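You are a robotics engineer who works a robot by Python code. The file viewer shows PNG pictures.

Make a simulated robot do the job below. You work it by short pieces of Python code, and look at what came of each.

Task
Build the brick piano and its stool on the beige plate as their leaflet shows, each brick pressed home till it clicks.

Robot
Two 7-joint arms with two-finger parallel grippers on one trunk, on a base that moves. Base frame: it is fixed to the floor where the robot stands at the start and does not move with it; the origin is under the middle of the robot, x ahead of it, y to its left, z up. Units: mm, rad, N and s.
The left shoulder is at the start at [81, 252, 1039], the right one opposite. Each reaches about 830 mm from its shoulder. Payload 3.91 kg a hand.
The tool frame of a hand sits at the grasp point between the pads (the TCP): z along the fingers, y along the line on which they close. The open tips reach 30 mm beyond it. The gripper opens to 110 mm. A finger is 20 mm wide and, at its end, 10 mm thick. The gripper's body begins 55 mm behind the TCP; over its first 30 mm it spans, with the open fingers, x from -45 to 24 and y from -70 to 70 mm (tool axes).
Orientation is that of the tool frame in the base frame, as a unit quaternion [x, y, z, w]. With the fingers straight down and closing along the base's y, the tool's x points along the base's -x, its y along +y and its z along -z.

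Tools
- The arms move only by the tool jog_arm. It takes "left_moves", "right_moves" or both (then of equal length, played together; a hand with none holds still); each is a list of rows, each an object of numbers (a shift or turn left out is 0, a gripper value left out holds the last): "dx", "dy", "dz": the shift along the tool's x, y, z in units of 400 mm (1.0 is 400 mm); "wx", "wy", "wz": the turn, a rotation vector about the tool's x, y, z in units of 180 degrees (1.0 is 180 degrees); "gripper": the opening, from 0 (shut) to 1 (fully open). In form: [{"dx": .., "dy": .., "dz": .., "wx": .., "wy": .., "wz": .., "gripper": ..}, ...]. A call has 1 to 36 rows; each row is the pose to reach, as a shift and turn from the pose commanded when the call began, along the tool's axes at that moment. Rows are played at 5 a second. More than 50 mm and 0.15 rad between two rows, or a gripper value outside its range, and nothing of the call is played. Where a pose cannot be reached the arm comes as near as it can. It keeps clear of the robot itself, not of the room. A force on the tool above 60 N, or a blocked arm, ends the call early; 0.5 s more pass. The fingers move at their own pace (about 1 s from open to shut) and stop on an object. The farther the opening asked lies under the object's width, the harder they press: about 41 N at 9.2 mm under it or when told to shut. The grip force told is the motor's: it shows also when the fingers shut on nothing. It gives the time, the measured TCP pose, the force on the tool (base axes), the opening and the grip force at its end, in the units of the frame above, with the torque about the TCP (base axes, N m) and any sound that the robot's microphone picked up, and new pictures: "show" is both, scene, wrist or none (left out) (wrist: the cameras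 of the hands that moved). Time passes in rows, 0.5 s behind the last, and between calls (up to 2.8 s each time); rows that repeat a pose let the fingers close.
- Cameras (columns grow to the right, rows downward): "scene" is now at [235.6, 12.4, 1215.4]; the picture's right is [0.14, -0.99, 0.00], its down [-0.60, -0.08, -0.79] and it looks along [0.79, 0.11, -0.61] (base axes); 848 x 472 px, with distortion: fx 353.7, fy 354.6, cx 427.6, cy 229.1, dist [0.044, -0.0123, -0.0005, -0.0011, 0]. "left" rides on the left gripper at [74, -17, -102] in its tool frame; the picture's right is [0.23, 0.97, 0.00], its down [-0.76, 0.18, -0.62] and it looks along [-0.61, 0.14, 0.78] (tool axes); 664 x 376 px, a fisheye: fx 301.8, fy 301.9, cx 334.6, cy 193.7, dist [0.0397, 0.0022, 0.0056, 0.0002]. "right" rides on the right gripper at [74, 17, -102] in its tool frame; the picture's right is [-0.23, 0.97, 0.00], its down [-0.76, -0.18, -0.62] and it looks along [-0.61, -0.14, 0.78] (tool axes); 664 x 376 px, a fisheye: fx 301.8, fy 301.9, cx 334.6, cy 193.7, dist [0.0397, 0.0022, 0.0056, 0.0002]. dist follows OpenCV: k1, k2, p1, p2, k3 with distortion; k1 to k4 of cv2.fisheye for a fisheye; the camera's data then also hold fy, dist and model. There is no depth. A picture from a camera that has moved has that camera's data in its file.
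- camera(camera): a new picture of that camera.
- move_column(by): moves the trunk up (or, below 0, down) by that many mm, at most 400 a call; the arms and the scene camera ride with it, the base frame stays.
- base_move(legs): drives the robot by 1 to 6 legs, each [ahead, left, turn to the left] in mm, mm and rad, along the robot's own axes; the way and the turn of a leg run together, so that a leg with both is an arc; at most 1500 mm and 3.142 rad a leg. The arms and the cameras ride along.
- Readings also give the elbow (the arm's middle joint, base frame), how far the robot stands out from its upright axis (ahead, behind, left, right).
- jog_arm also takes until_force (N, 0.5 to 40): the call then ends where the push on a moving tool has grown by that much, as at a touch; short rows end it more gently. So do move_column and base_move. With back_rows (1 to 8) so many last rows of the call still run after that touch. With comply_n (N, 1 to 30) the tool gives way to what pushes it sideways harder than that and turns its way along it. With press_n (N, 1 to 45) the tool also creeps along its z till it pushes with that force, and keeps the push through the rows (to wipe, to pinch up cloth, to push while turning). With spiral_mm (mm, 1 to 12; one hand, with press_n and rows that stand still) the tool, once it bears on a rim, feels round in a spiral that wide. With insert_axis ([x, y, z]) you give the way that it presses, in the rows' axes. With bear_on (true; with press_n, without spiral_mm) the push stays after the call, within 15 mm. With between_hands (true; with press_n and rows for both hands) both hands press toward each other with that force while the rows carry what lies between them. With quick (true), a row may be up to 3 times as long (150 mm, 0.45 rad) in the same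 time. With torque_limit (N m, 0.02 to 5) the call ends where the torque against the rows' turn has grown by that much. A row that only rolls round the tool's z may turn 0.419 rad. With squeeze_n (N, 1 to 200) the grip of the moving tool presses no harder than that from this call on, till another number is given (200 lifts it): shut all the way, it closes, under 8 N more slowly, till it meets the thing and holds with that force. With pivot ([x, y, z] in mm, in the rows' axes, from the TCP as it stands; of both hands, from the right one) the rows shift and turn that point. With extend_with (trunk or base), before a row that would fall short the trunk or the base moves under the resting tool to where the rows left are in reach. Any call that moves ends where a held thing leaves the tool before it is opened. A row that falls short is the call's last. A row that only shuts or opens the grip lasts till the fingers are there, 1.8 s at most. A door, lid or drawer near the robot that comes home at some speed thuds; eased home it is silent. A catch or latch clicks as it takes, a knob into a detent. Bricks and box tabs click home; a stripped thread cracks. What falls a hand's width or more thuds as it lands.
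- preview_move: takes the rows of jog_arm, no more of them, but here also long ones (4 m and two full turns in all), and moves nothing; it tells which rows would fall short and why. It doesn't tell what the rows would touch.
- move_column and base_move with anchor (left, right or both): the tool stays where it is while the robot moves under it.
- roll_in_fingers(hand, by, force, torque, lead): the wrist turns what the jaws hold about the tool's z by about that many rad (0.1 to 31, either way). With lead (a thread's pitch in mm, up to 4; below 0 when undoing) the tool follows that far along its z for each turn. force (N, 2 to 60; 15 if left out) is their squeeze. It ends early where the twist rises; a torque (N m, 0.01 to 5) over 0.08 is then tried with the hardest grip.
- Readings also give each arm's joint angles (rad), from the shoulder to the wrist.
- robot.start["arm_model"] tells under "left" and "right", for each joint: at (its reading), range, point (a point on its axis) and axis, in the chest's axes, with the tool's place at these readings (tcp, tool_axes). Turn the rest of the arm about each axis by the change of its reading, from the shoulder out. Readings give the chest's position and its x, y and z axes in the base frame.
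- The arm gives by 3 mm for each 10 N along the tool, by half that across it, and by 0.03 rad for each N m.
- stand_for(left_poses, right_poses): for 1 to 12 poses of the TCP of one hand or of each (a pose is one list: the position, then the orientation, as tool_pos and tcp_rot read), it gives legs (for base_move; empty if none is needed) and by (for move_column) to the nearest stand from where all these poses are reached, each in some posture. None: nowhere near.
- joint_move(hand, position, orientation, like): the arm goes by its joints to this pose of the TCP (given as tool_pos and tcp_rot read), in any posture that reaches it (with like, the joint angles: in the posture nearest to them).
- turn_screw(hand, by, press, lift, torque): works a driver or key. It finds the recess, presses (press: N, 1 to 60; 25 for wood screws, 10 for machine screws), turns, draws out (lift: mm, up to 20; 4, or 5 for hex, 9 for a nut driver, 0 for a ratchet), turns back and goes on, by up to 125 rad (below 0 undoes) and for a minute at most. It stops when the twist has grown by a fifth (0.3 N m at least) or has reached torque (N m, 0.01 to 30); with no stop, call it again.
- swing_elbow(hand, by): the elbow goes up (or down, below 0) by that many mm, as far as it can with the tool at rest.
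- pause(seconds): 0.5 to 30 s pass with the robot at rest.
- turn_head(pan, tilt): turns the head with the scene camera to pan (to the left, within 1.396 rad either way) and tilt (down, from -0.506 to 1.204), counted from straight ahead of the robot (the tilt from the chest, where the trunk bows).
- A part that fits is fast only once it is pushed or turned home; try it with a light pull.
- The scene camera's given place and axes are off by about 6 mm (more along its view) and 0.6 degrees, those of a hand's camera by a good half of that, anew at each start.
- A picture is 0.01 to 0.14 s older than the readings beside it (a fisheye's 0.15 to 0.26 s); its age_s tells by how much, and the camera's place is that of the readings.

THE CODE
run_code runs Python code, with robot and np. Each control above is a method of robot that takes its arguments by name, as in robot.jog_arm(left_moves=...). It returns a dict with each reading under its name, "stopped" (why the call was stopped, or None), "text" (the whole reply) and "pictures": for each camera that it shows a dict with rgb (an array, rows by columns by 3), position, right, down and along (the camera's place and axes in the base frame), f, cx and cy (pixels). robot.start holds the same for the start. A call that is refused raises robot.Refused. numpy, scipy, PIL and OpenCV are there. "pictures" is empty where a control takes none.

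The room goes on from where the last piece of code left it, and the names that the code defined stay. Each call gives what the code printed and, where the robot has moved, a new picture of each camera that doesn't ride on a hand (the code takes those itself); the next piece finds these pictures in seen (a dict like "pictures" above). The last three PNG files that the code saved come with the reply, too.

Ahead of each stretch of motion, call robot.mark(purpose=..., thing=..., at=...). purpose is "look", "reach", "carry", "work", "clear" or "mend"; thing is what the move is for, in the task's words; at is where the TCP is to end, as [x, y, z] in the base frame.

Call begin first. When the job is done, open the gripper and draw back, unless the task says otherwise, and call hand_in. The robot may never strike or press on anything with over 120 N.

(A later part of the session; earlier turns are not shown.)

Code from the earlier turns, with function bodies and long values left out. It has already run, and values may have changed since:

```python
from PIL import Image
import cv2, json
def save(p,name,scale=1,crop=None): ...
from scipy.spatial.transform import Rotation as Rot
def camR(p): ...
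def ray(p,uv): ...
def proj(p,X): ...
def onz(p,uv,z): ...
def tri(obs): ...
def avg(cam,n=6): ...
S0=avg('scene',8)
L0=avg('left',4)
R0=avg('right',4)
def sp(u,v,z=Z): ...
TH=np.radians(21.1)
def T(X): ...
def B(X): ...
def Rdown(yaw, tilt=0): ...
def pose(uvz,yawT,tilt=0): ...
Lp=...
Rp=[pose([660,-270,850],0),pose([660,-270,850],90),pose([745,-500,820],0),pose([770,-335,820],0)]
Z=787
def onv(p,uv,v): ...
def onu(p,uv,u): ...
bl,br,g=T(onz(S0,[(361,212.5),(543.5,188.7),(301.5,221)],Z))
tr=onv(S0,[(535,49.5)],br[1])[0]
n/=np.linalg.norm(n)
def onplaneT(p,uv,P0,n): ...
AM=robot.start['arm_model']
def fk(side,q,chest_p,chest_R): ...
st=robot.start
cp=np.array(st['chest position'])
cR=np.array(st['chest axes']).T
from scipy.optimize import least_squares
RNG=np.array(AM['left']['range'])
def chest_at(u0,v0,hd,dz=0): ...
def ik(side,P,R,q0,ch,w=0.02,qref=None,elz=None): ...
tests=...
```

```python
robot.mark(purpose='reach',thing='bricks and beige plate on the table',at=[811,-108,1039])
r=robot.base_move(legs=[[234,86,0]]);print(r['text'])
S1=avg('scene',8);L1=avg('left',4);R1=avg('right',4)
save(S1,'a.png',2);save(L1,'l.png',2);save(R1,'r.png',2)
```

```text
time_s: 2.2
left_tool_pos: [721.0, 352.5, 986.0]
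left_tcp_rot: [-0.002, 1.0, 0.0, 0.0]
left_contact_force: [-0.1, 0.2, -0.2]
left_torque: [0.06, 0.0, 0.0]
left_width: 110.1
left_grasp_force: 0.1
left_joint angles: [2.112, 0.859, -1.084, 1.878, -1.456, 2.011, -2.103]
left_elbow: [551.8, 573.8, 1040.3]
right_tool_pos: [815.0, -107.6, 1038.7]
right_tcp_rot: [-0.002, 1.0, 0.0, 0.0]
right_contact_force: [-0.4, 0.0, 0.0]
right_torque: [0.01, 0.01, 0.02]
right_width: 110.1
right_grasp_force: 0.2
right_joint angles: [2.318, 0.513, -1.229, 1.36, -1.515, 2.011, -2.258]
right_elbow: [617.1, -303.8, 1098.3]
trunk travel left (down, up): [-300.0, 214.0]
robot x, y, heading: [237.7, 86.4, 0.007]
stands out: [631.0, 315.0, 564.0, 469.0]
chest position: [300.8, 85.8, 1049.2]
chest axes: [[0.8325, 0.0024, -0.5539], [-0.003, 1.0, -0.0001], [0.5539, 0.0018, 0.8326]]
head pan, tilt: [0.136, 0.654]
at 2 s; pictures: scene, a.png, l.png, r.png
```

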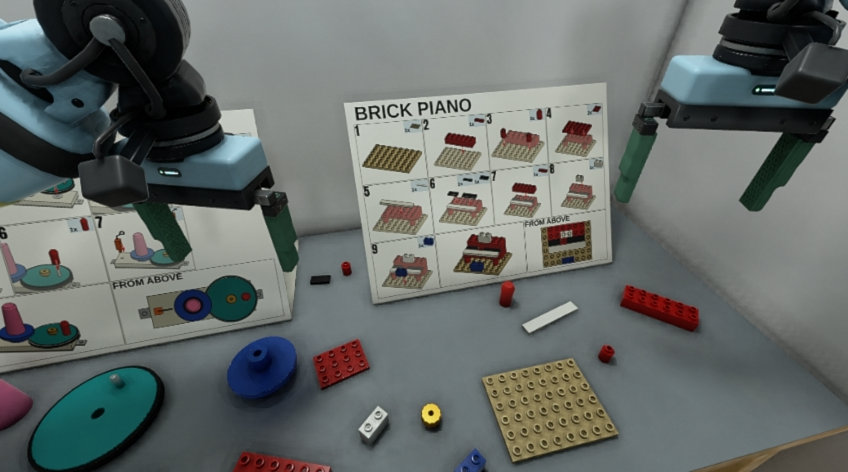

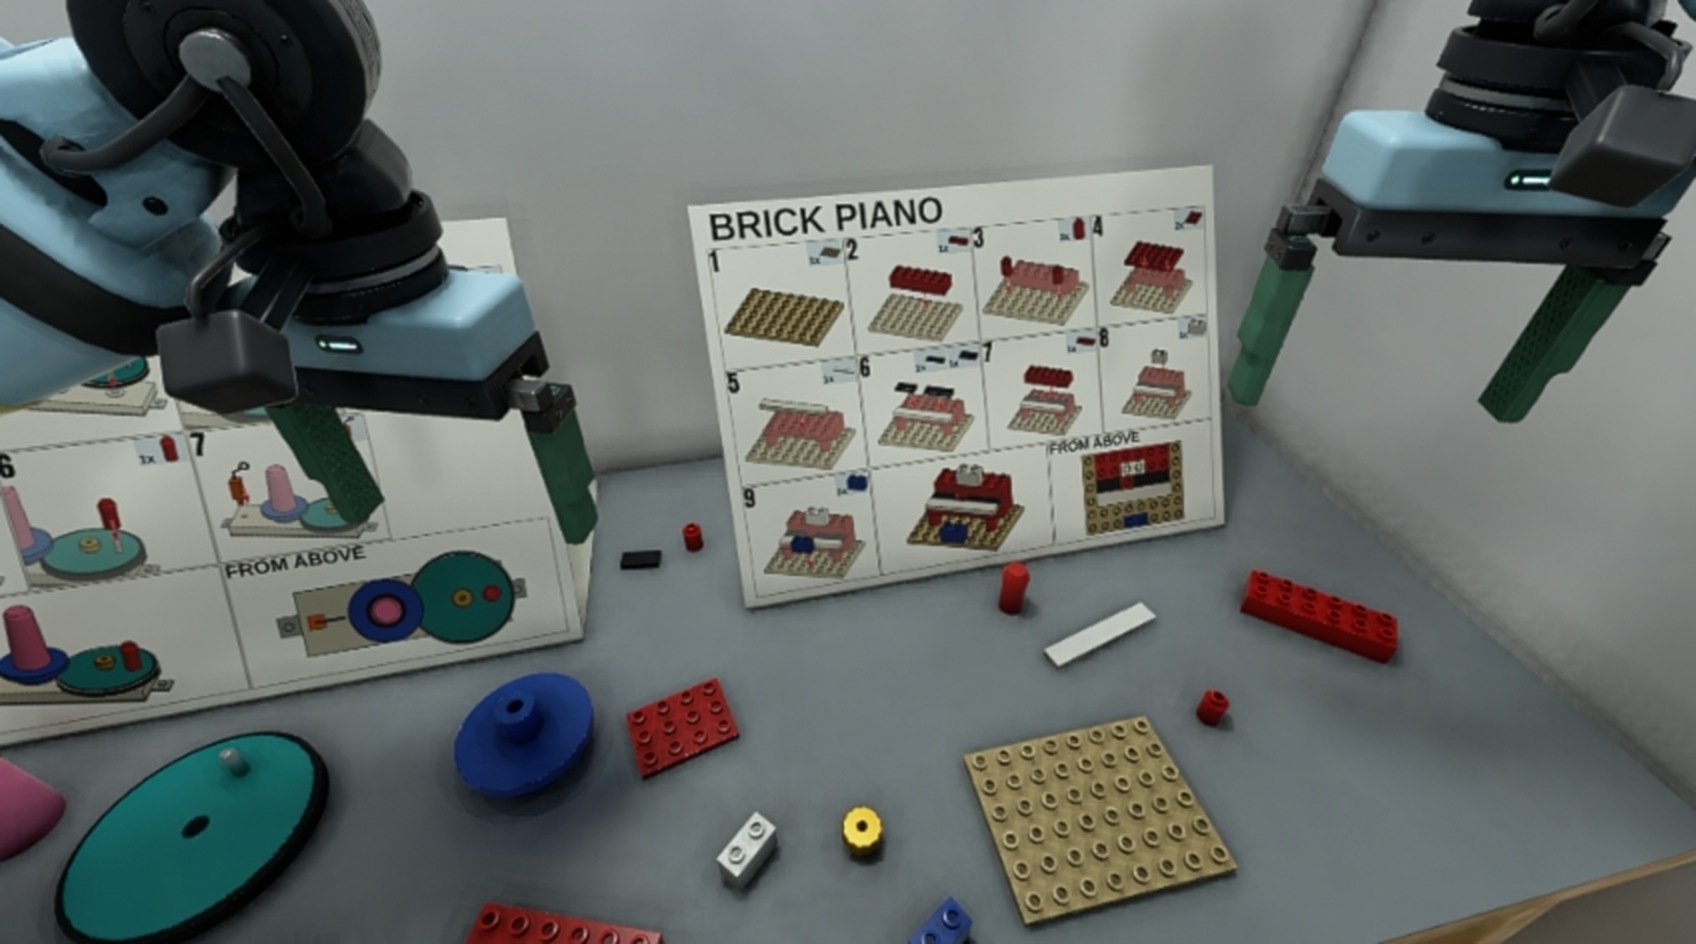

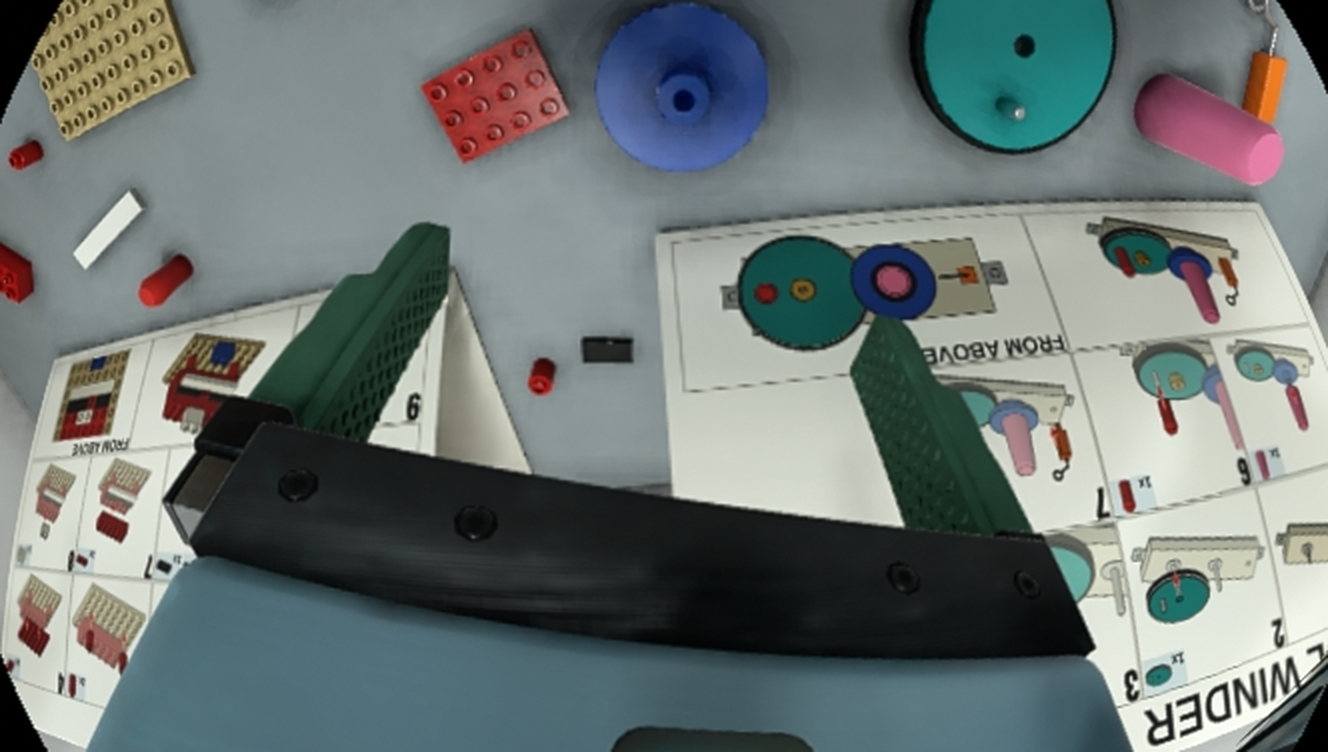

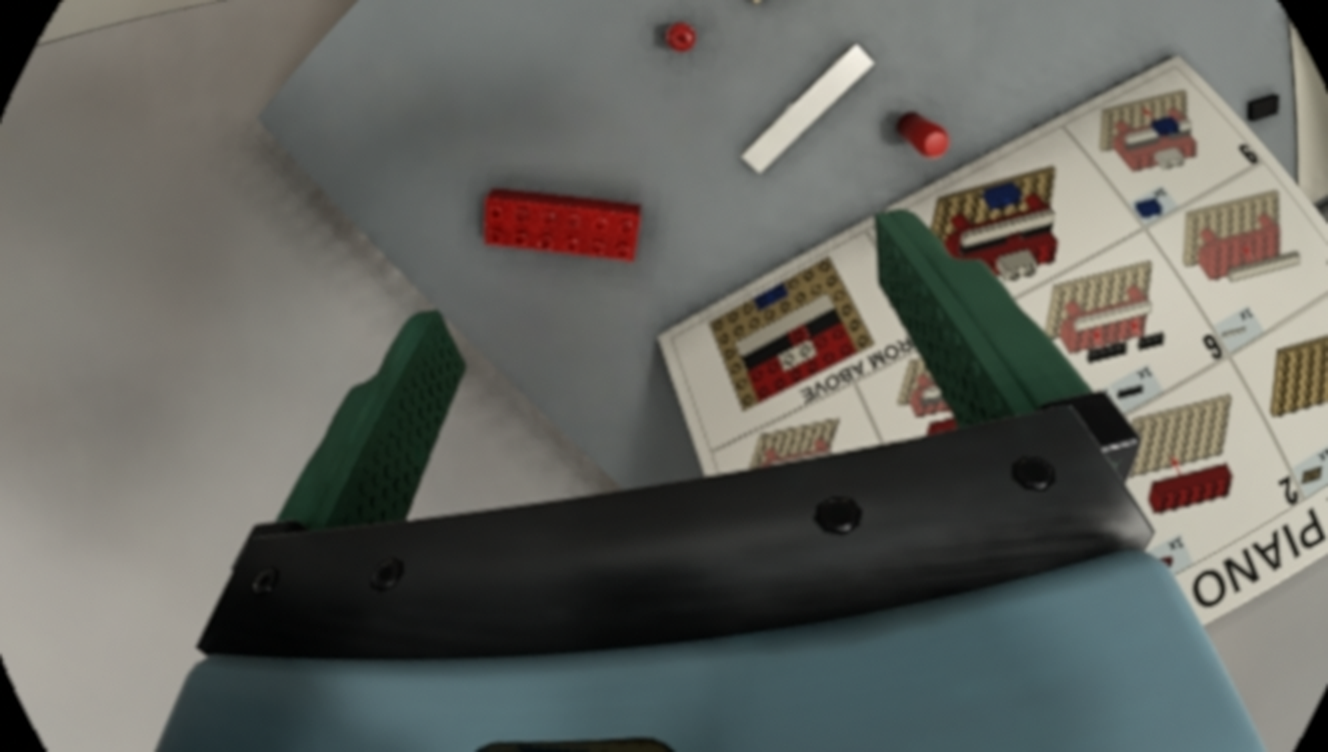

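```python
S1=avg('scene',16)
c=onplaneT(S1,[(372.5,303.5),(612,262.5),(606.5,83),(344.5,103)],bl,n);print(c)
def rect(p,c,W,H,x0=0,x1=1,y0=0,y1=1):
    a,b=np.meshgrid(np.linspace(x0,x1,W),np.linspace(y0,y1,H))
    X=(c[3]*(1-a)[...,None]+c[2]*a[...,None])*(1-b)[...,None]+(c[0]*(1-a)[...,None]+c[1]*a[...,None])*b[...,None]
    uv=proj(p,B(X.reshape(-1,3))).reshape(H,W,2).astype(np.float32)
    return cv2.remap(p['rgb'],uv[...,0],uv[...,1],cv2.INTER_CUBIC)
save(rect(S1,c,1600,1130),'a.png')
save(rect(S1,c,1600,560,0.25,1,0.1,0.45),'b.png')
save(rect(S1,c,1600,560,0.0,1,0.66,1),'c.png')
```

```text
[[ 856.3  -76.8  785.5]
 [ 855.5 -499.6  784.7]
 [1006.1 -501.2 1046.8]
 [1006.6  -77.8 1047. ]]
at 2 s; pictures: a.png, b.png, c.png
```

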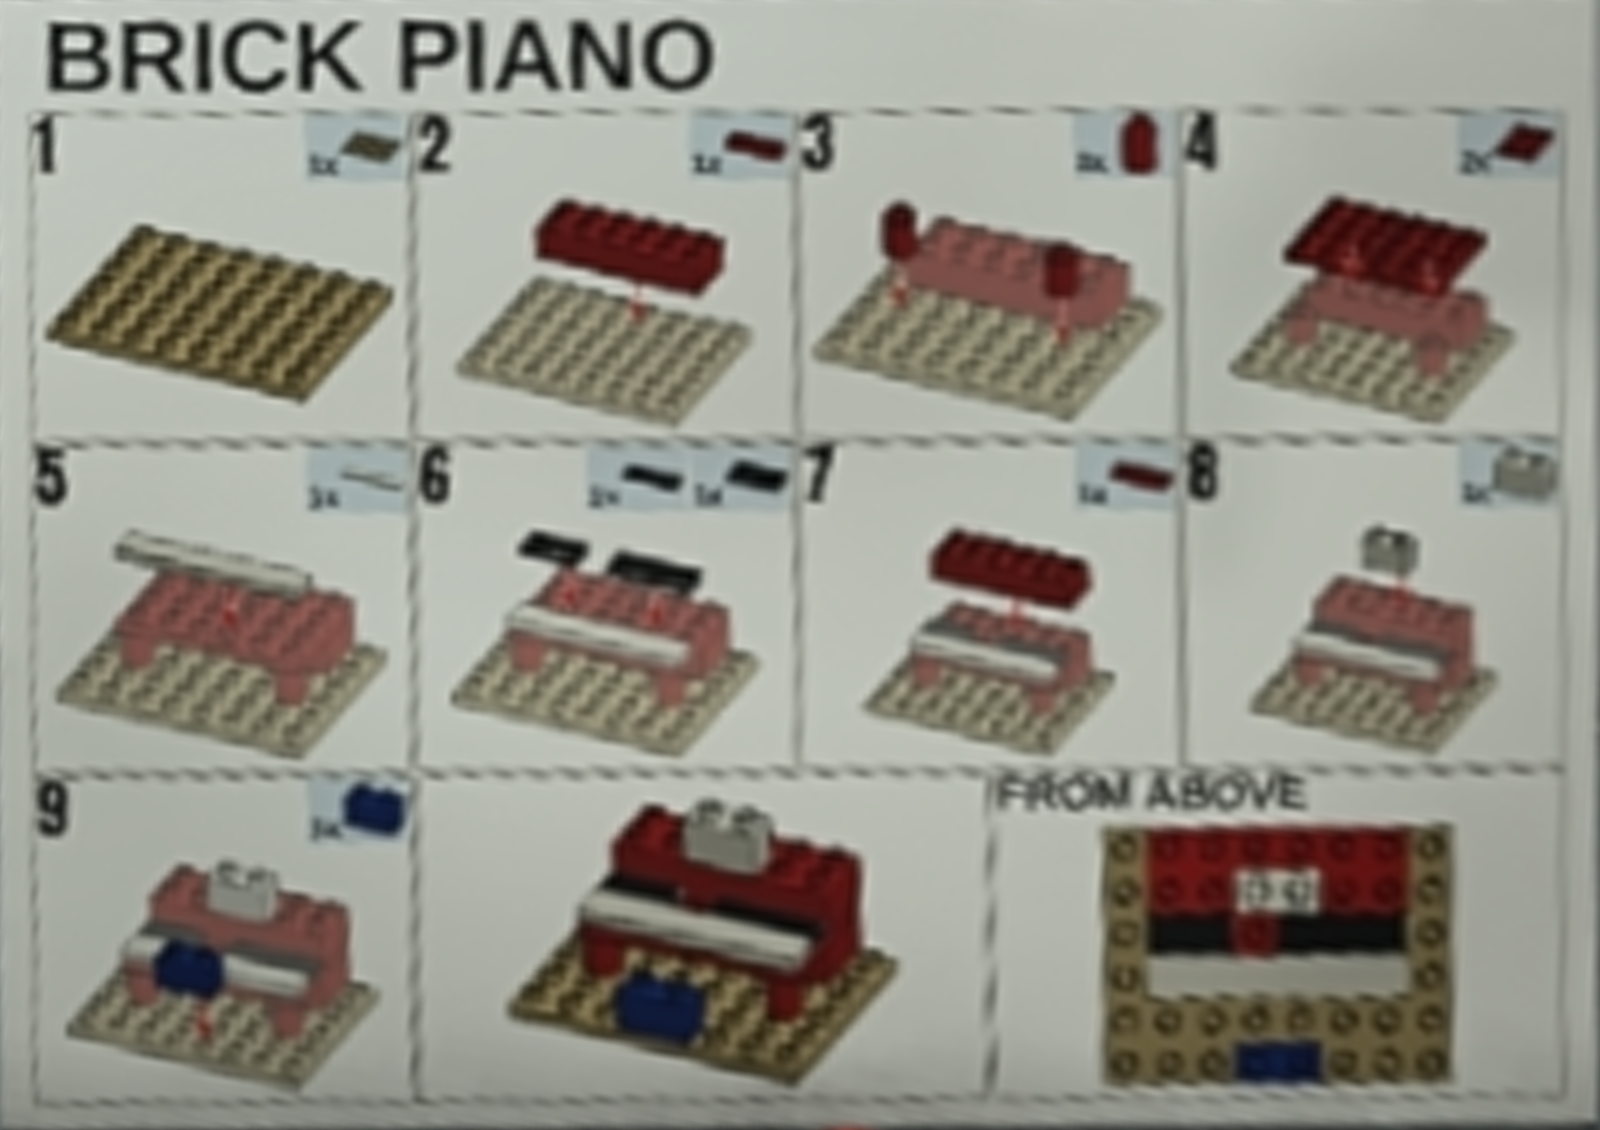

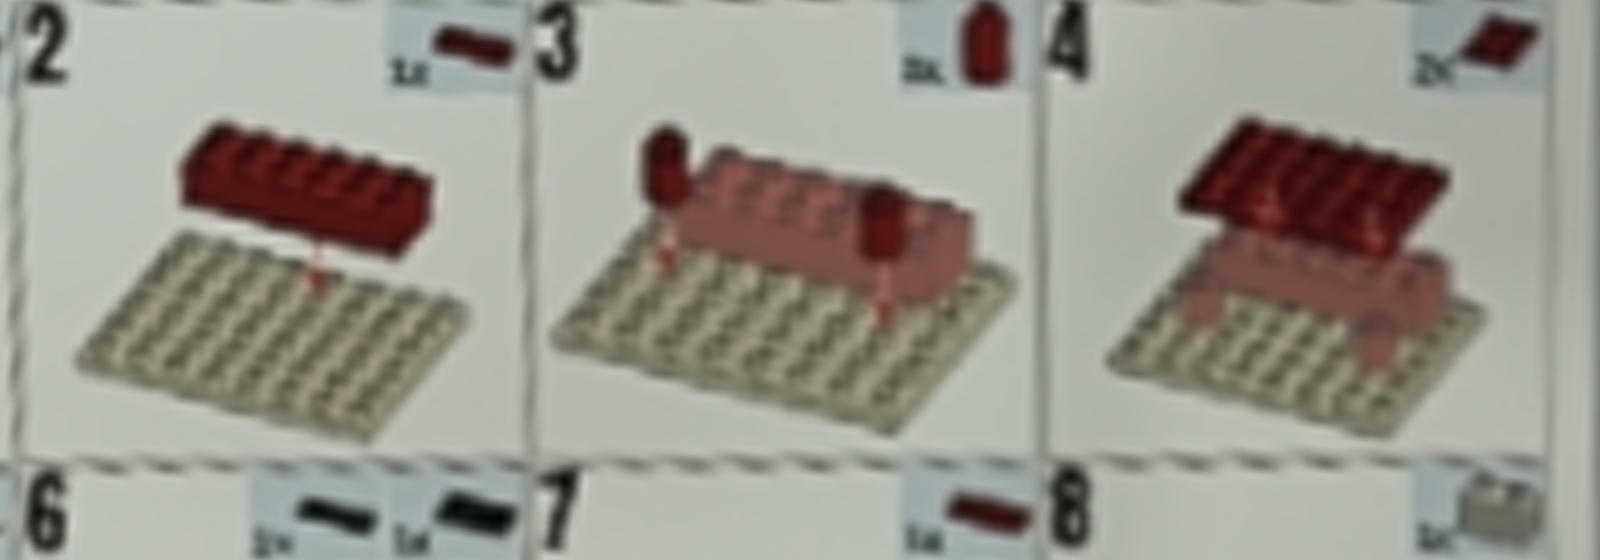

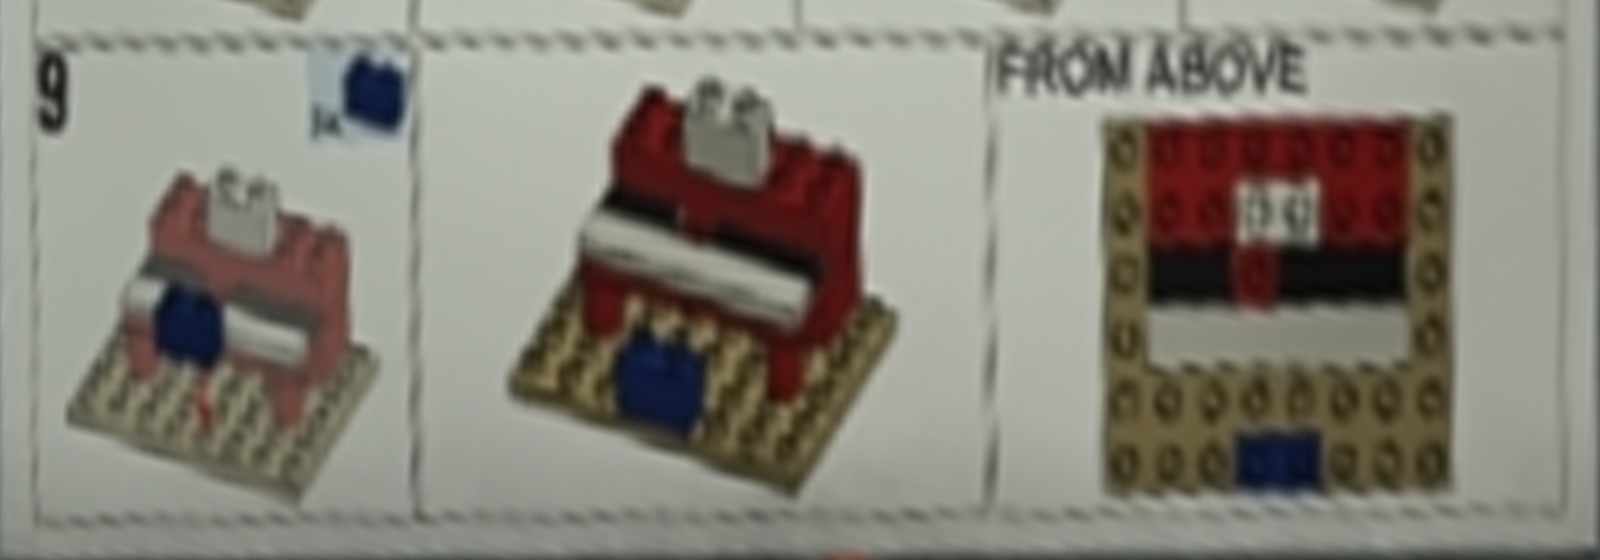

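```python
save(S1,'a.png',8,(470,335,630,470))
save(L1,'b.png',7,(195,0,335,205))
save(S1,'c.png',7,(490,270,710,370))
```

```text
at 2 s; pictures: a.png, b.png, c.png
```

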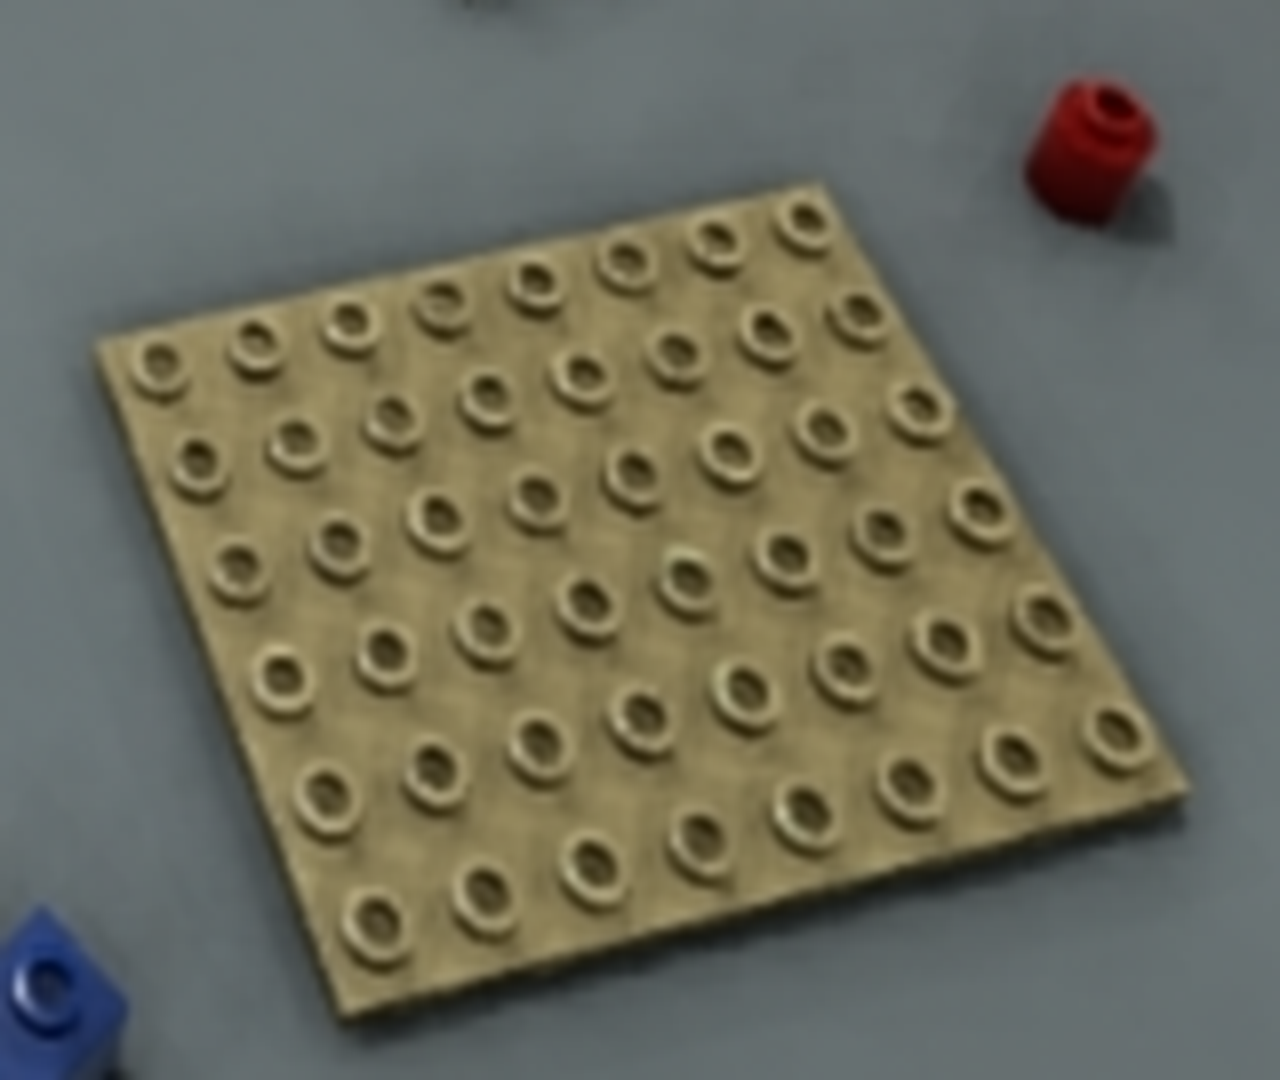

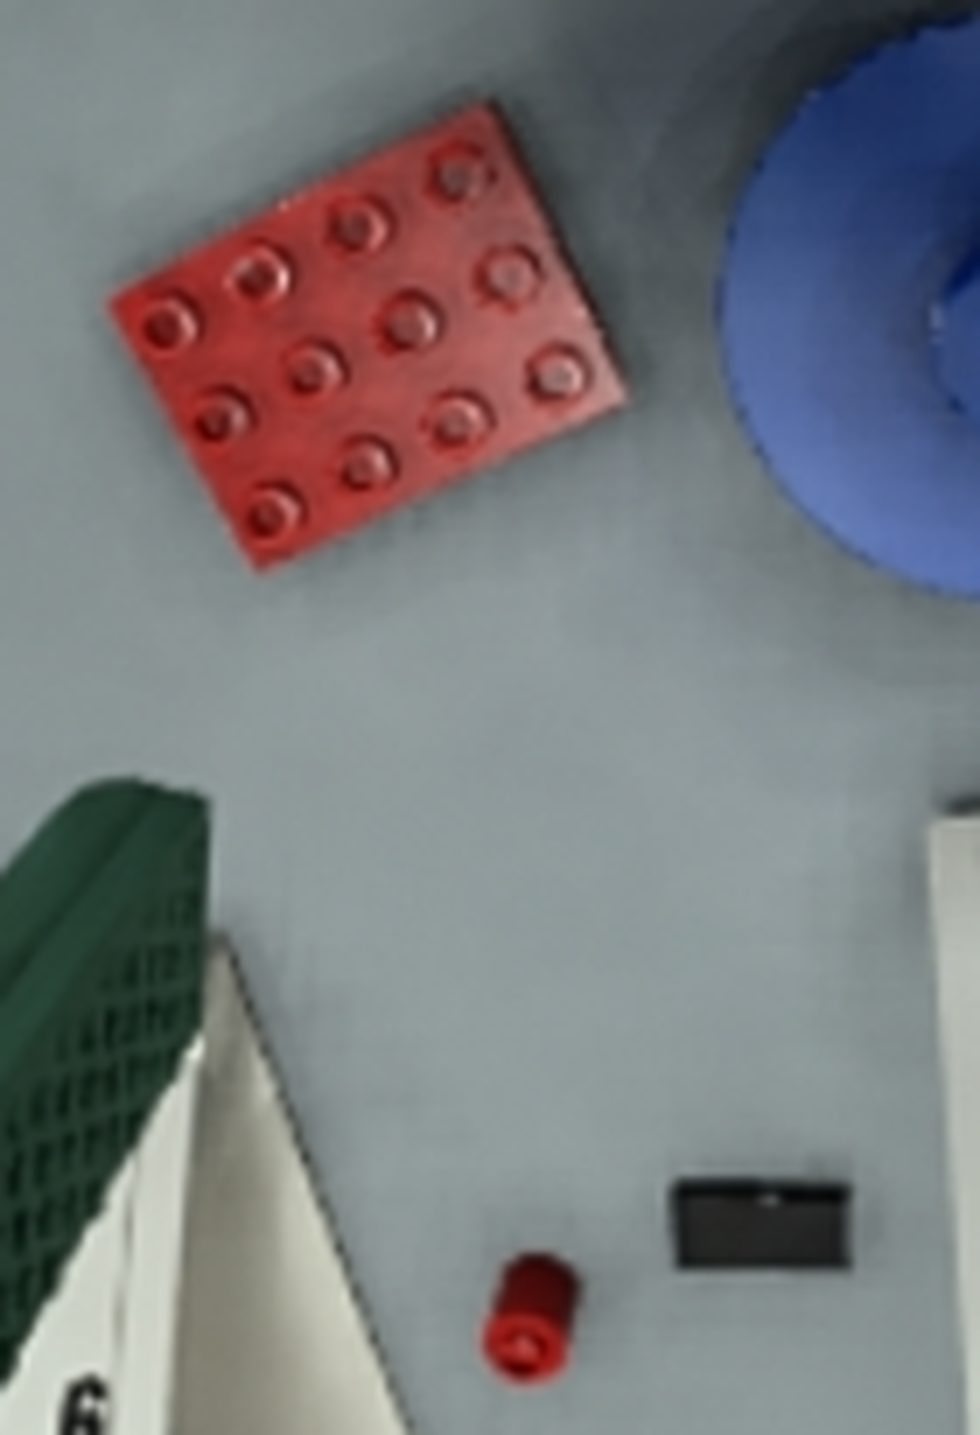

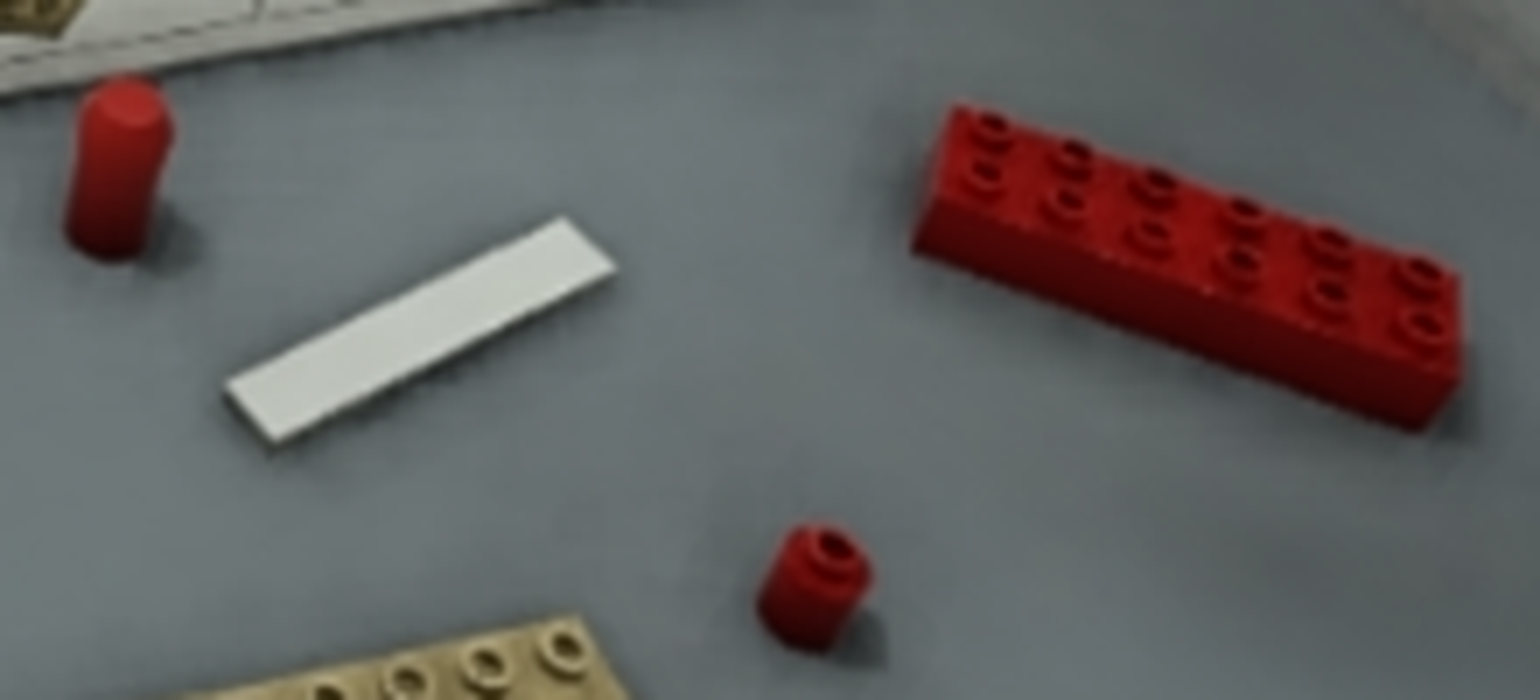

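```python
from scipy.ndimage import map_coordinates, gaussian_filter
G=dict(P=16.0,HB=19.2,HP=6.4,HBASE=6.4,SH=3.6,SR=4.8,SI=3.0,GAP=0.2,RR=7.8)
def M4(R=np.eye(3),t=(0,0,0)):
    M=np.eye(4);M[:3,:3]=R;M[:3,3]=t;return M
def Rz(a): return Rot.from_euler('z',a).as_matrix()
def Mp(x,y,z,yaw): return M4(Rz(yaw),(x,y,z))
def ap(M,X): return np.asarray(X,float)@M[:3,:3].T+M[:3,3]
def dM(d): return M4(Rot.from_rotvec(d[3:6]).as_matrix(),d[:3])
inv=np.linalg.inv
# part frame: x = depth (rows), y = along the rows (cols), origin bottom centre
KIND=dict(base=(6,8,'HBASE',1,0),b26=(2,6,'HB',1,0),b12=(1,2,'HB',1,0),p34=(4,3,'HP',1,0),t6=(1,6,'HP',0,0),t3=(1,3,'HP',0,0),t2=(1,2,'HP',0,0),rnd=(1,1,'HB',1,1))
def dims(k,g=None):
    g=g or G;nx,ny,h,s,rd=KIND[k];return nx*g['P']/2-g['GAP'],ny*g['P']/2-g['GAP'],g[h]
def studs(k,g=None):
    g=g or G;nx,ny,h,s,rd=KIND[k]
    return [((i-(nx-1)/2)*g['P'],(j-(ny-1)/2)*g['P']) for i in range(nx) for j in range(ny)] if s else []
def edges(k,cam_local,g=None,use='bs'):
    g=g or G;a,b,h=dims(k,g);P=[];Tn=[];K=[]
    def line(p,q,n,kk):
        p=np.array(p,float);q=np.array(q,float);t=np.linspace(.06,.94,n)[:,None]
        P.append(p+(q-p)*t);Tn.append(np.tile((q-p)/np.linalg.norm(q-p),(n,1)));K.extend([kk]*n)
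    def circ(x,y,z,r,n,kk):
        t=np.arange(n)*2*np.pi/n;P.append(np.c_[x+r*np.cos(t),y+r*np.sin(t),np.full(n,z)]);Tn.append(np.c_[-np.sin(t),np.cos(t),0*t]);K.extend([kk]*n)
    nx,ny=KIND[k][:2]
    if KIND[k][4]:
        R=g['RR'];circ(0,0,h,R,32,'t');circ(0,0,0,R,32,'o')
        d=np.hypot(*cam_local[:2]);ph=np.arctan2(cam_local[1],cam_local[0]);al=np.arccos(min(R/d,1))
        for s in(1,-1):
            x,y=R*np.cos(ph+s*al),R*np.sin(ph+s*al);line((x,y,0),(x,y,h),12,'v')
    else:
        for z,kk in((0,'o'),(h,'t')):
            for s in(1,-1):
                line((s*a,-b,z),(s*a,b,z),ny*8,kk);line((-a,s*b,z),(a,s*b,z),nx*8,kk)
        for s in(1,-1):
            for t in(1,-1): line((s*a,t*b,0),(s*a,t*b,h),8 if KIND[k][2]=='HB' else 3,'v')
    if 's' in use:
        for x,y in studs(k,g): circ(x,y,h+g['SH'],g['SI'],10,'i');circ(x,y,h+g['SH'],g['SR'],12,'s')
    return np.vstack(P),np.vstack(Tn),np.array(K)
def hit_box(O,D,lo,hi):
    with np.errstate(all='ignore'):
        t1=(lo-O)/D;t2=(hi-O)/D
    tn=np.minimum(t1,t2).max(1);tf=np.maximum(t1,t2).min(1);return (tf>np.maximum(tn,0))&(tn<1)
def hit_cyl(O,D,x,y,r,z0,z1):
    ox=O[:,0]-x;oy=O[:,1]-y;A=D[:,0]**2+D[:,1]**2+1e-12;Bq=ox*D[:,0]+oy*D[:,1];C=ox*ox+oy*oy-r*r;ds=Bq*Bq-A*C
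    s=np.sqrt(np.maximum(ds,0));t1=(-Bq-s)/A;t2=(-Bq+s)/A
    a=(z0-O[:,2])/D[:,2];b=(z1-O[:,2])/D[:,2]
    tn=np.maximum(t1,np.minimum(a,b));tf=np.minimum(t2,np.maximum(a,b));return (ds>0)&(tf>np.maximum(tn,0))&(tn<1)
def occluded(X,C,scene):
    oc=np.zeros(len(X),bool);e=0.06
    for k,M in scene:
        Mi=inv(M);O=ap(Mi,X);D=ap(Mi,C)-O
        if isinstance(k,tuple): oc|=hit_box(O,D,np.array(k[0],float),np.array(k[1],float));continue
        a,b,h=dims(k)
        if KIND[k][4]: oc|=hit_cyl(O,D,0,0,G['RR']-e,e,h-e)
        else: oc|=hit_box(O,D,np.array([-a+e,-b+e,e]),np.array([a-e,b-e,h-e]))
        for x,y in studs(k): oc|=hit_cyl(O,D,x,y,G['SR']-e,h,h+G['SH']-e)
    return oc
def camM(p): return M4(camR(p).T,p['position'])
def withM(p,M):
    q=dict(p);q['position']=M[:3,3].copy();q['right'],q['down'],q['along']=M[:3,0].copy(),M[:3,1].copy(),M[:3,2].copy();return q
def orth(M):
    U,_,V=np.linalg.svd(M[:3,:3]);return M4(U@V,M[:3,3])
def gmask(p):
    if p['model']!='fisheye': return np.zeros(p['rgb'].shape[:2],bool)
    if '_m' in p: return p['_m']
    a=gaussian_filter(p['rgb'].astype(float),(0.8,0.8,0));R_,G_,B_=a[...,0],a[...,1],a[...,2]
    m=(G_>1.28*R_+2)&(G_>1.08*B_)
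    m=cv2.morphologyEx(m.astype(np.uint8),cv2.MORPH_OPEN,np.ones((3,3)))
    m=cv2.dilate(m,np.ones((5,5)))>0
    yy,xx=np.mgrid[:376,:664]
    if p['name']=='left': m|=(yy>np.interp(xx,[80,132,230,330,420,530,600],[260,207,229,245,256,265,376]))&(xx>80)&(xx<600)
    else: m|=(yy>np.interp(xx,[70,125,230,330,430,540,590],[376,258,254,241,224,197,260]))&(xx>70)&(xx<590)
    p['_m']=m;return m
def visible(p,k,M,scene,use='bs'):
    P,Tn,K=edges(k,ap(inv(M),p['position']),use=use);X=ap(M,P)
    ok=~occluded(X,p['position'],scene);uv=proj(p,X);H,W=p['rgb'].shape[:2]
    ok&=(uv[:,0]>3)&(uv[:,0]<W-4)&(uv[:,1]>3)&(uv[:,1]<H-4)
    m=gmask(p);ii=np.clip(uv.round().astype(int),0,[W-1,H-1]);ok&=~m[ii[:,1],ii[:,0]]
    if p['model']=='fisheye': ok&=np.hypot(uv[:,0]-p['cx'],uv[:,1]-p['cy'])<345
    return P,Tn,K,ok
def measure(p,k,M,scene,rng=3,use='bs',kinds='tovis',thr=2.0):
    P,Tn,K,ok=visible(p,k,M,scene,use);ok&=np.isin(K,list(kinds));idx=np.where(ok)[0]
    if len(idx)==0: return idx,np.zeros((0,2)),np.zeros((0,2)),np.zeros(0)
    X=ap(M,P[idx]);uv=proj(p,X);t=proj(p,X+0.3*Tn[idx]@M[:3,:3].T)-uv;t/=np.linalg.norm(t,axis=1,keepdims=True)+1e-9;nn=np.c_[-t[:,1],t[:,0]]
    if '_f' not in p: p['_f']=[gaussian_filter(p['rgb'][...,c].astype(float),0.5) for c in range(3)]
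    s=np.arange(-rng-.5,rng+.51,.25);prof=0
    for dt in(-.7,0,.7):
        Q=uv[:,None]+s[None,:,None]*nn[:,None]+dt*t[:,None]
        prof=prof+np.stack([map_coordinates(f,[Q[...,1],Q[...,0]],order=1,mode='nearest') for f in p['_f']],-1)/3
    g=np.linalg.norm(prof[:,4:]-prof[:,:-4],axis=-1);s2=s[2:-2];g=gaussian_filter(g,(0,1))
    pk=np.zeros_like(g,bool);pk[:,1:-1]=(g[:,1:-1]>=g[:,:-2])&(g[:,1:-1]>g[:,2:])
    sc=np.where(pk,g*np.exp(-.5*(s2/(rng*.6))**2),0);j=np.clip(sc.argmax(1),1,g.shape[1]-2);ar=np.arange(len(j))
    y0,y1,y2=g[ar,j-1],g[ar,j],g[ar,j+1];off=s2[j]+.25*np.clip(.5*(y0-y2)/(y0-2*y1+y2-1e-9),-1,1)
    good=(sc.max(1)>0)&(y1>thr);w=np.sqrt(np.minimum(y1,25)/25)
    return idx[good],(uv+off[:,None]*nn)[good],nn[good],w[good]
def overlay(p,items,name,scale=6,crop=None,scene=None,pad=12,use='bs'):
    scene=scene if scene is not None else items;pts=[]
    for k,M in items:
        P,Tn,K,ok=visible(p,k,M,scene,use);pts.append(proj(p,ap(M,P[ok])) if ok.any() else np.zeros((0,2)))
    A=np.vstack(pts);H,W=p['rgb'].shape[:2]
    if crop is None: crop=(max(0,int(A[:,0].min()-pad)),max(0,int(A[:,1].min()-pad)),min(W,int(A[:,0].max()+pad)),min(H,int(A[:,1].max()+pad)))
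    scale=max(1,min(scale,1500//(crop[2]-crop[0]),1200//(crop[3]-crop[1])))
    im=np.array(Image.fromarray(p['rgb']).crop(crop).resize(((crop[2]-crop[0])*scale,(crop[3]-crop[1])*scale),Image.BICUBIC))
    cols=[(0,255,255),(255,255,0),(0,255,0),(255,0,255)]
    for i,q in enumerate(pts):
        for u,v in (q-crop[:2]+.5)*scale-.5: cv2.circle(im,(int(round(u)),int(round(v))),1,cols[i%4],-1)
    if name: Image.fromarray(im).save(name)
    return im
for p,nm in((S0,'scene'),(S1,'scene'),(L0,'left'),(L1,'left'),(R0,'right'),(R1,'right')): p['name']=nm
def from2(p,a,b,z,off=0):
    A,B_=onz(p,[a,b],z);d=B_-A;print(np.linalg.norm(d).round(1),end=' ');return (A+B_)/2,np.arctan2(d[1],d[0])+off
ZT=782
def cS(x,y,x0,y0,s): return (x0+(x+.5)/s-.5,y0+(y+.5)/s-.5)
c4=onz(S1,[cS(*q,470,335,8) for q in[(95,345),(820,182),(1190,790),(343,1015)]],ZT+6.4);print(c4,np.linalg.norm(c4-np.roll(c4,1,0),axis=1))
PARTS={}
d=(c4[0]+c4[1]-c4[2]-c4[3]);PARTS['base']=['base',[*c4.mean(0)[:2],np.arctan2(d[1],d[0])]]
m,a=from2(S1,cS(595,242,490,270,7),cS(250,413,490,270,7),ZT+6.4,-np.pi/2);PARTS['t6']=['t6',[*m[:2],a]]
m,a=from2(S1,cS(1460,322,490,270,7),cS(947,147,490,270,7),ZT+19.2,-np.pi/2);PARTS['b26b']=['b26',[*m[:2],a]]
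PARTS['r1']=['rnd',[*onz(S1,[cS(832,547,490,270,7)],ZT+23)[0][:2],0]]
PARTS['r2']=['rnd',[*onz(S1,[(693/2,530/2)],ZT+23)[0][:2],0]]
m,a=from2(S1,(661/2,556/2),(621/2,558/2),ZT+6.4,-np.pi/2);PARTS['t2']=['t2',[*m[:2],a]]
m,a=from2(S1,(634/2,743/2),(728/2,707/2),ZT+6.4);PARTS['p34a']=['p34',[*m[:2],a]]
m,a=from2(S1,(757/2,828/2),(737/2,853/2),ZT+23,-np.pi/2);PARTS['white']=['b12',[*m[:2],a]]
m,a=from2(S0,cS(738,447,240,170,4),cS(706,468,240,170,4),ZT+23,-np.pi/2);PARTS['blue']=['b12',[*m[:2],a]]
m,a=from2(S0,cS(352,490,240,170,4),cS(112,468,240,170,4),ZT+19.2,-np.pi/2);PARTS['b26a']=['b26',[*m[:2],a]]
print();print({k:(np.round(v[1][:2],1).tolist(),round(np.degrees(v[1][2]),1)) for k,v in PARTS.items()})
def PM(n,z=None): k,v=PARTS[n];return k,Mp(v[0],v[1],ZT if z is None else z,v[2])
overlay(S1,[PM(n) for n in PARTS],'a.png',4);overlay(L1,[PM(n) for n in PARTS],'b.png',4);overlay(R1,[PM(n) for n in PARTS],'c.png',4)
```

```text
[[725.4  65.9 788.4]
 [772.1 -53.4 788.4]
 [682.2 -86.6 788.4]
 [636.5  31.9 788.4]] [ 95.2 128.1  95.8 127. ]
97.3 94.9 32.7 62.2 16.2 16.9 97.2 
{'base': ([704.0, -10.6], np.float64(20.6)), 't6': ([838.5, -34.8], np.float64(36.1)), 'b26b': ([877.1, -194.7], np.float64(-21.8)), 'r1': ([782.1, -97.0], np.float64(0.0)), 'r2': ([885.5, 295.4], np.float64(0.0)), 't2': ([864.8, 335.6], np.float64(11.8)), 'p34a': ([721.6, 250.4], np.float64(-57.8)), 'white': ([649.1, 185.2], np.float64(62.3)), 'blue': ([623.4, 77.6], np.float64(50.0)), 'b26a': ([590.2, 266.8], np.float64(0.6))}
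at 2 s; pictures: a.png, b.png, c.png
```

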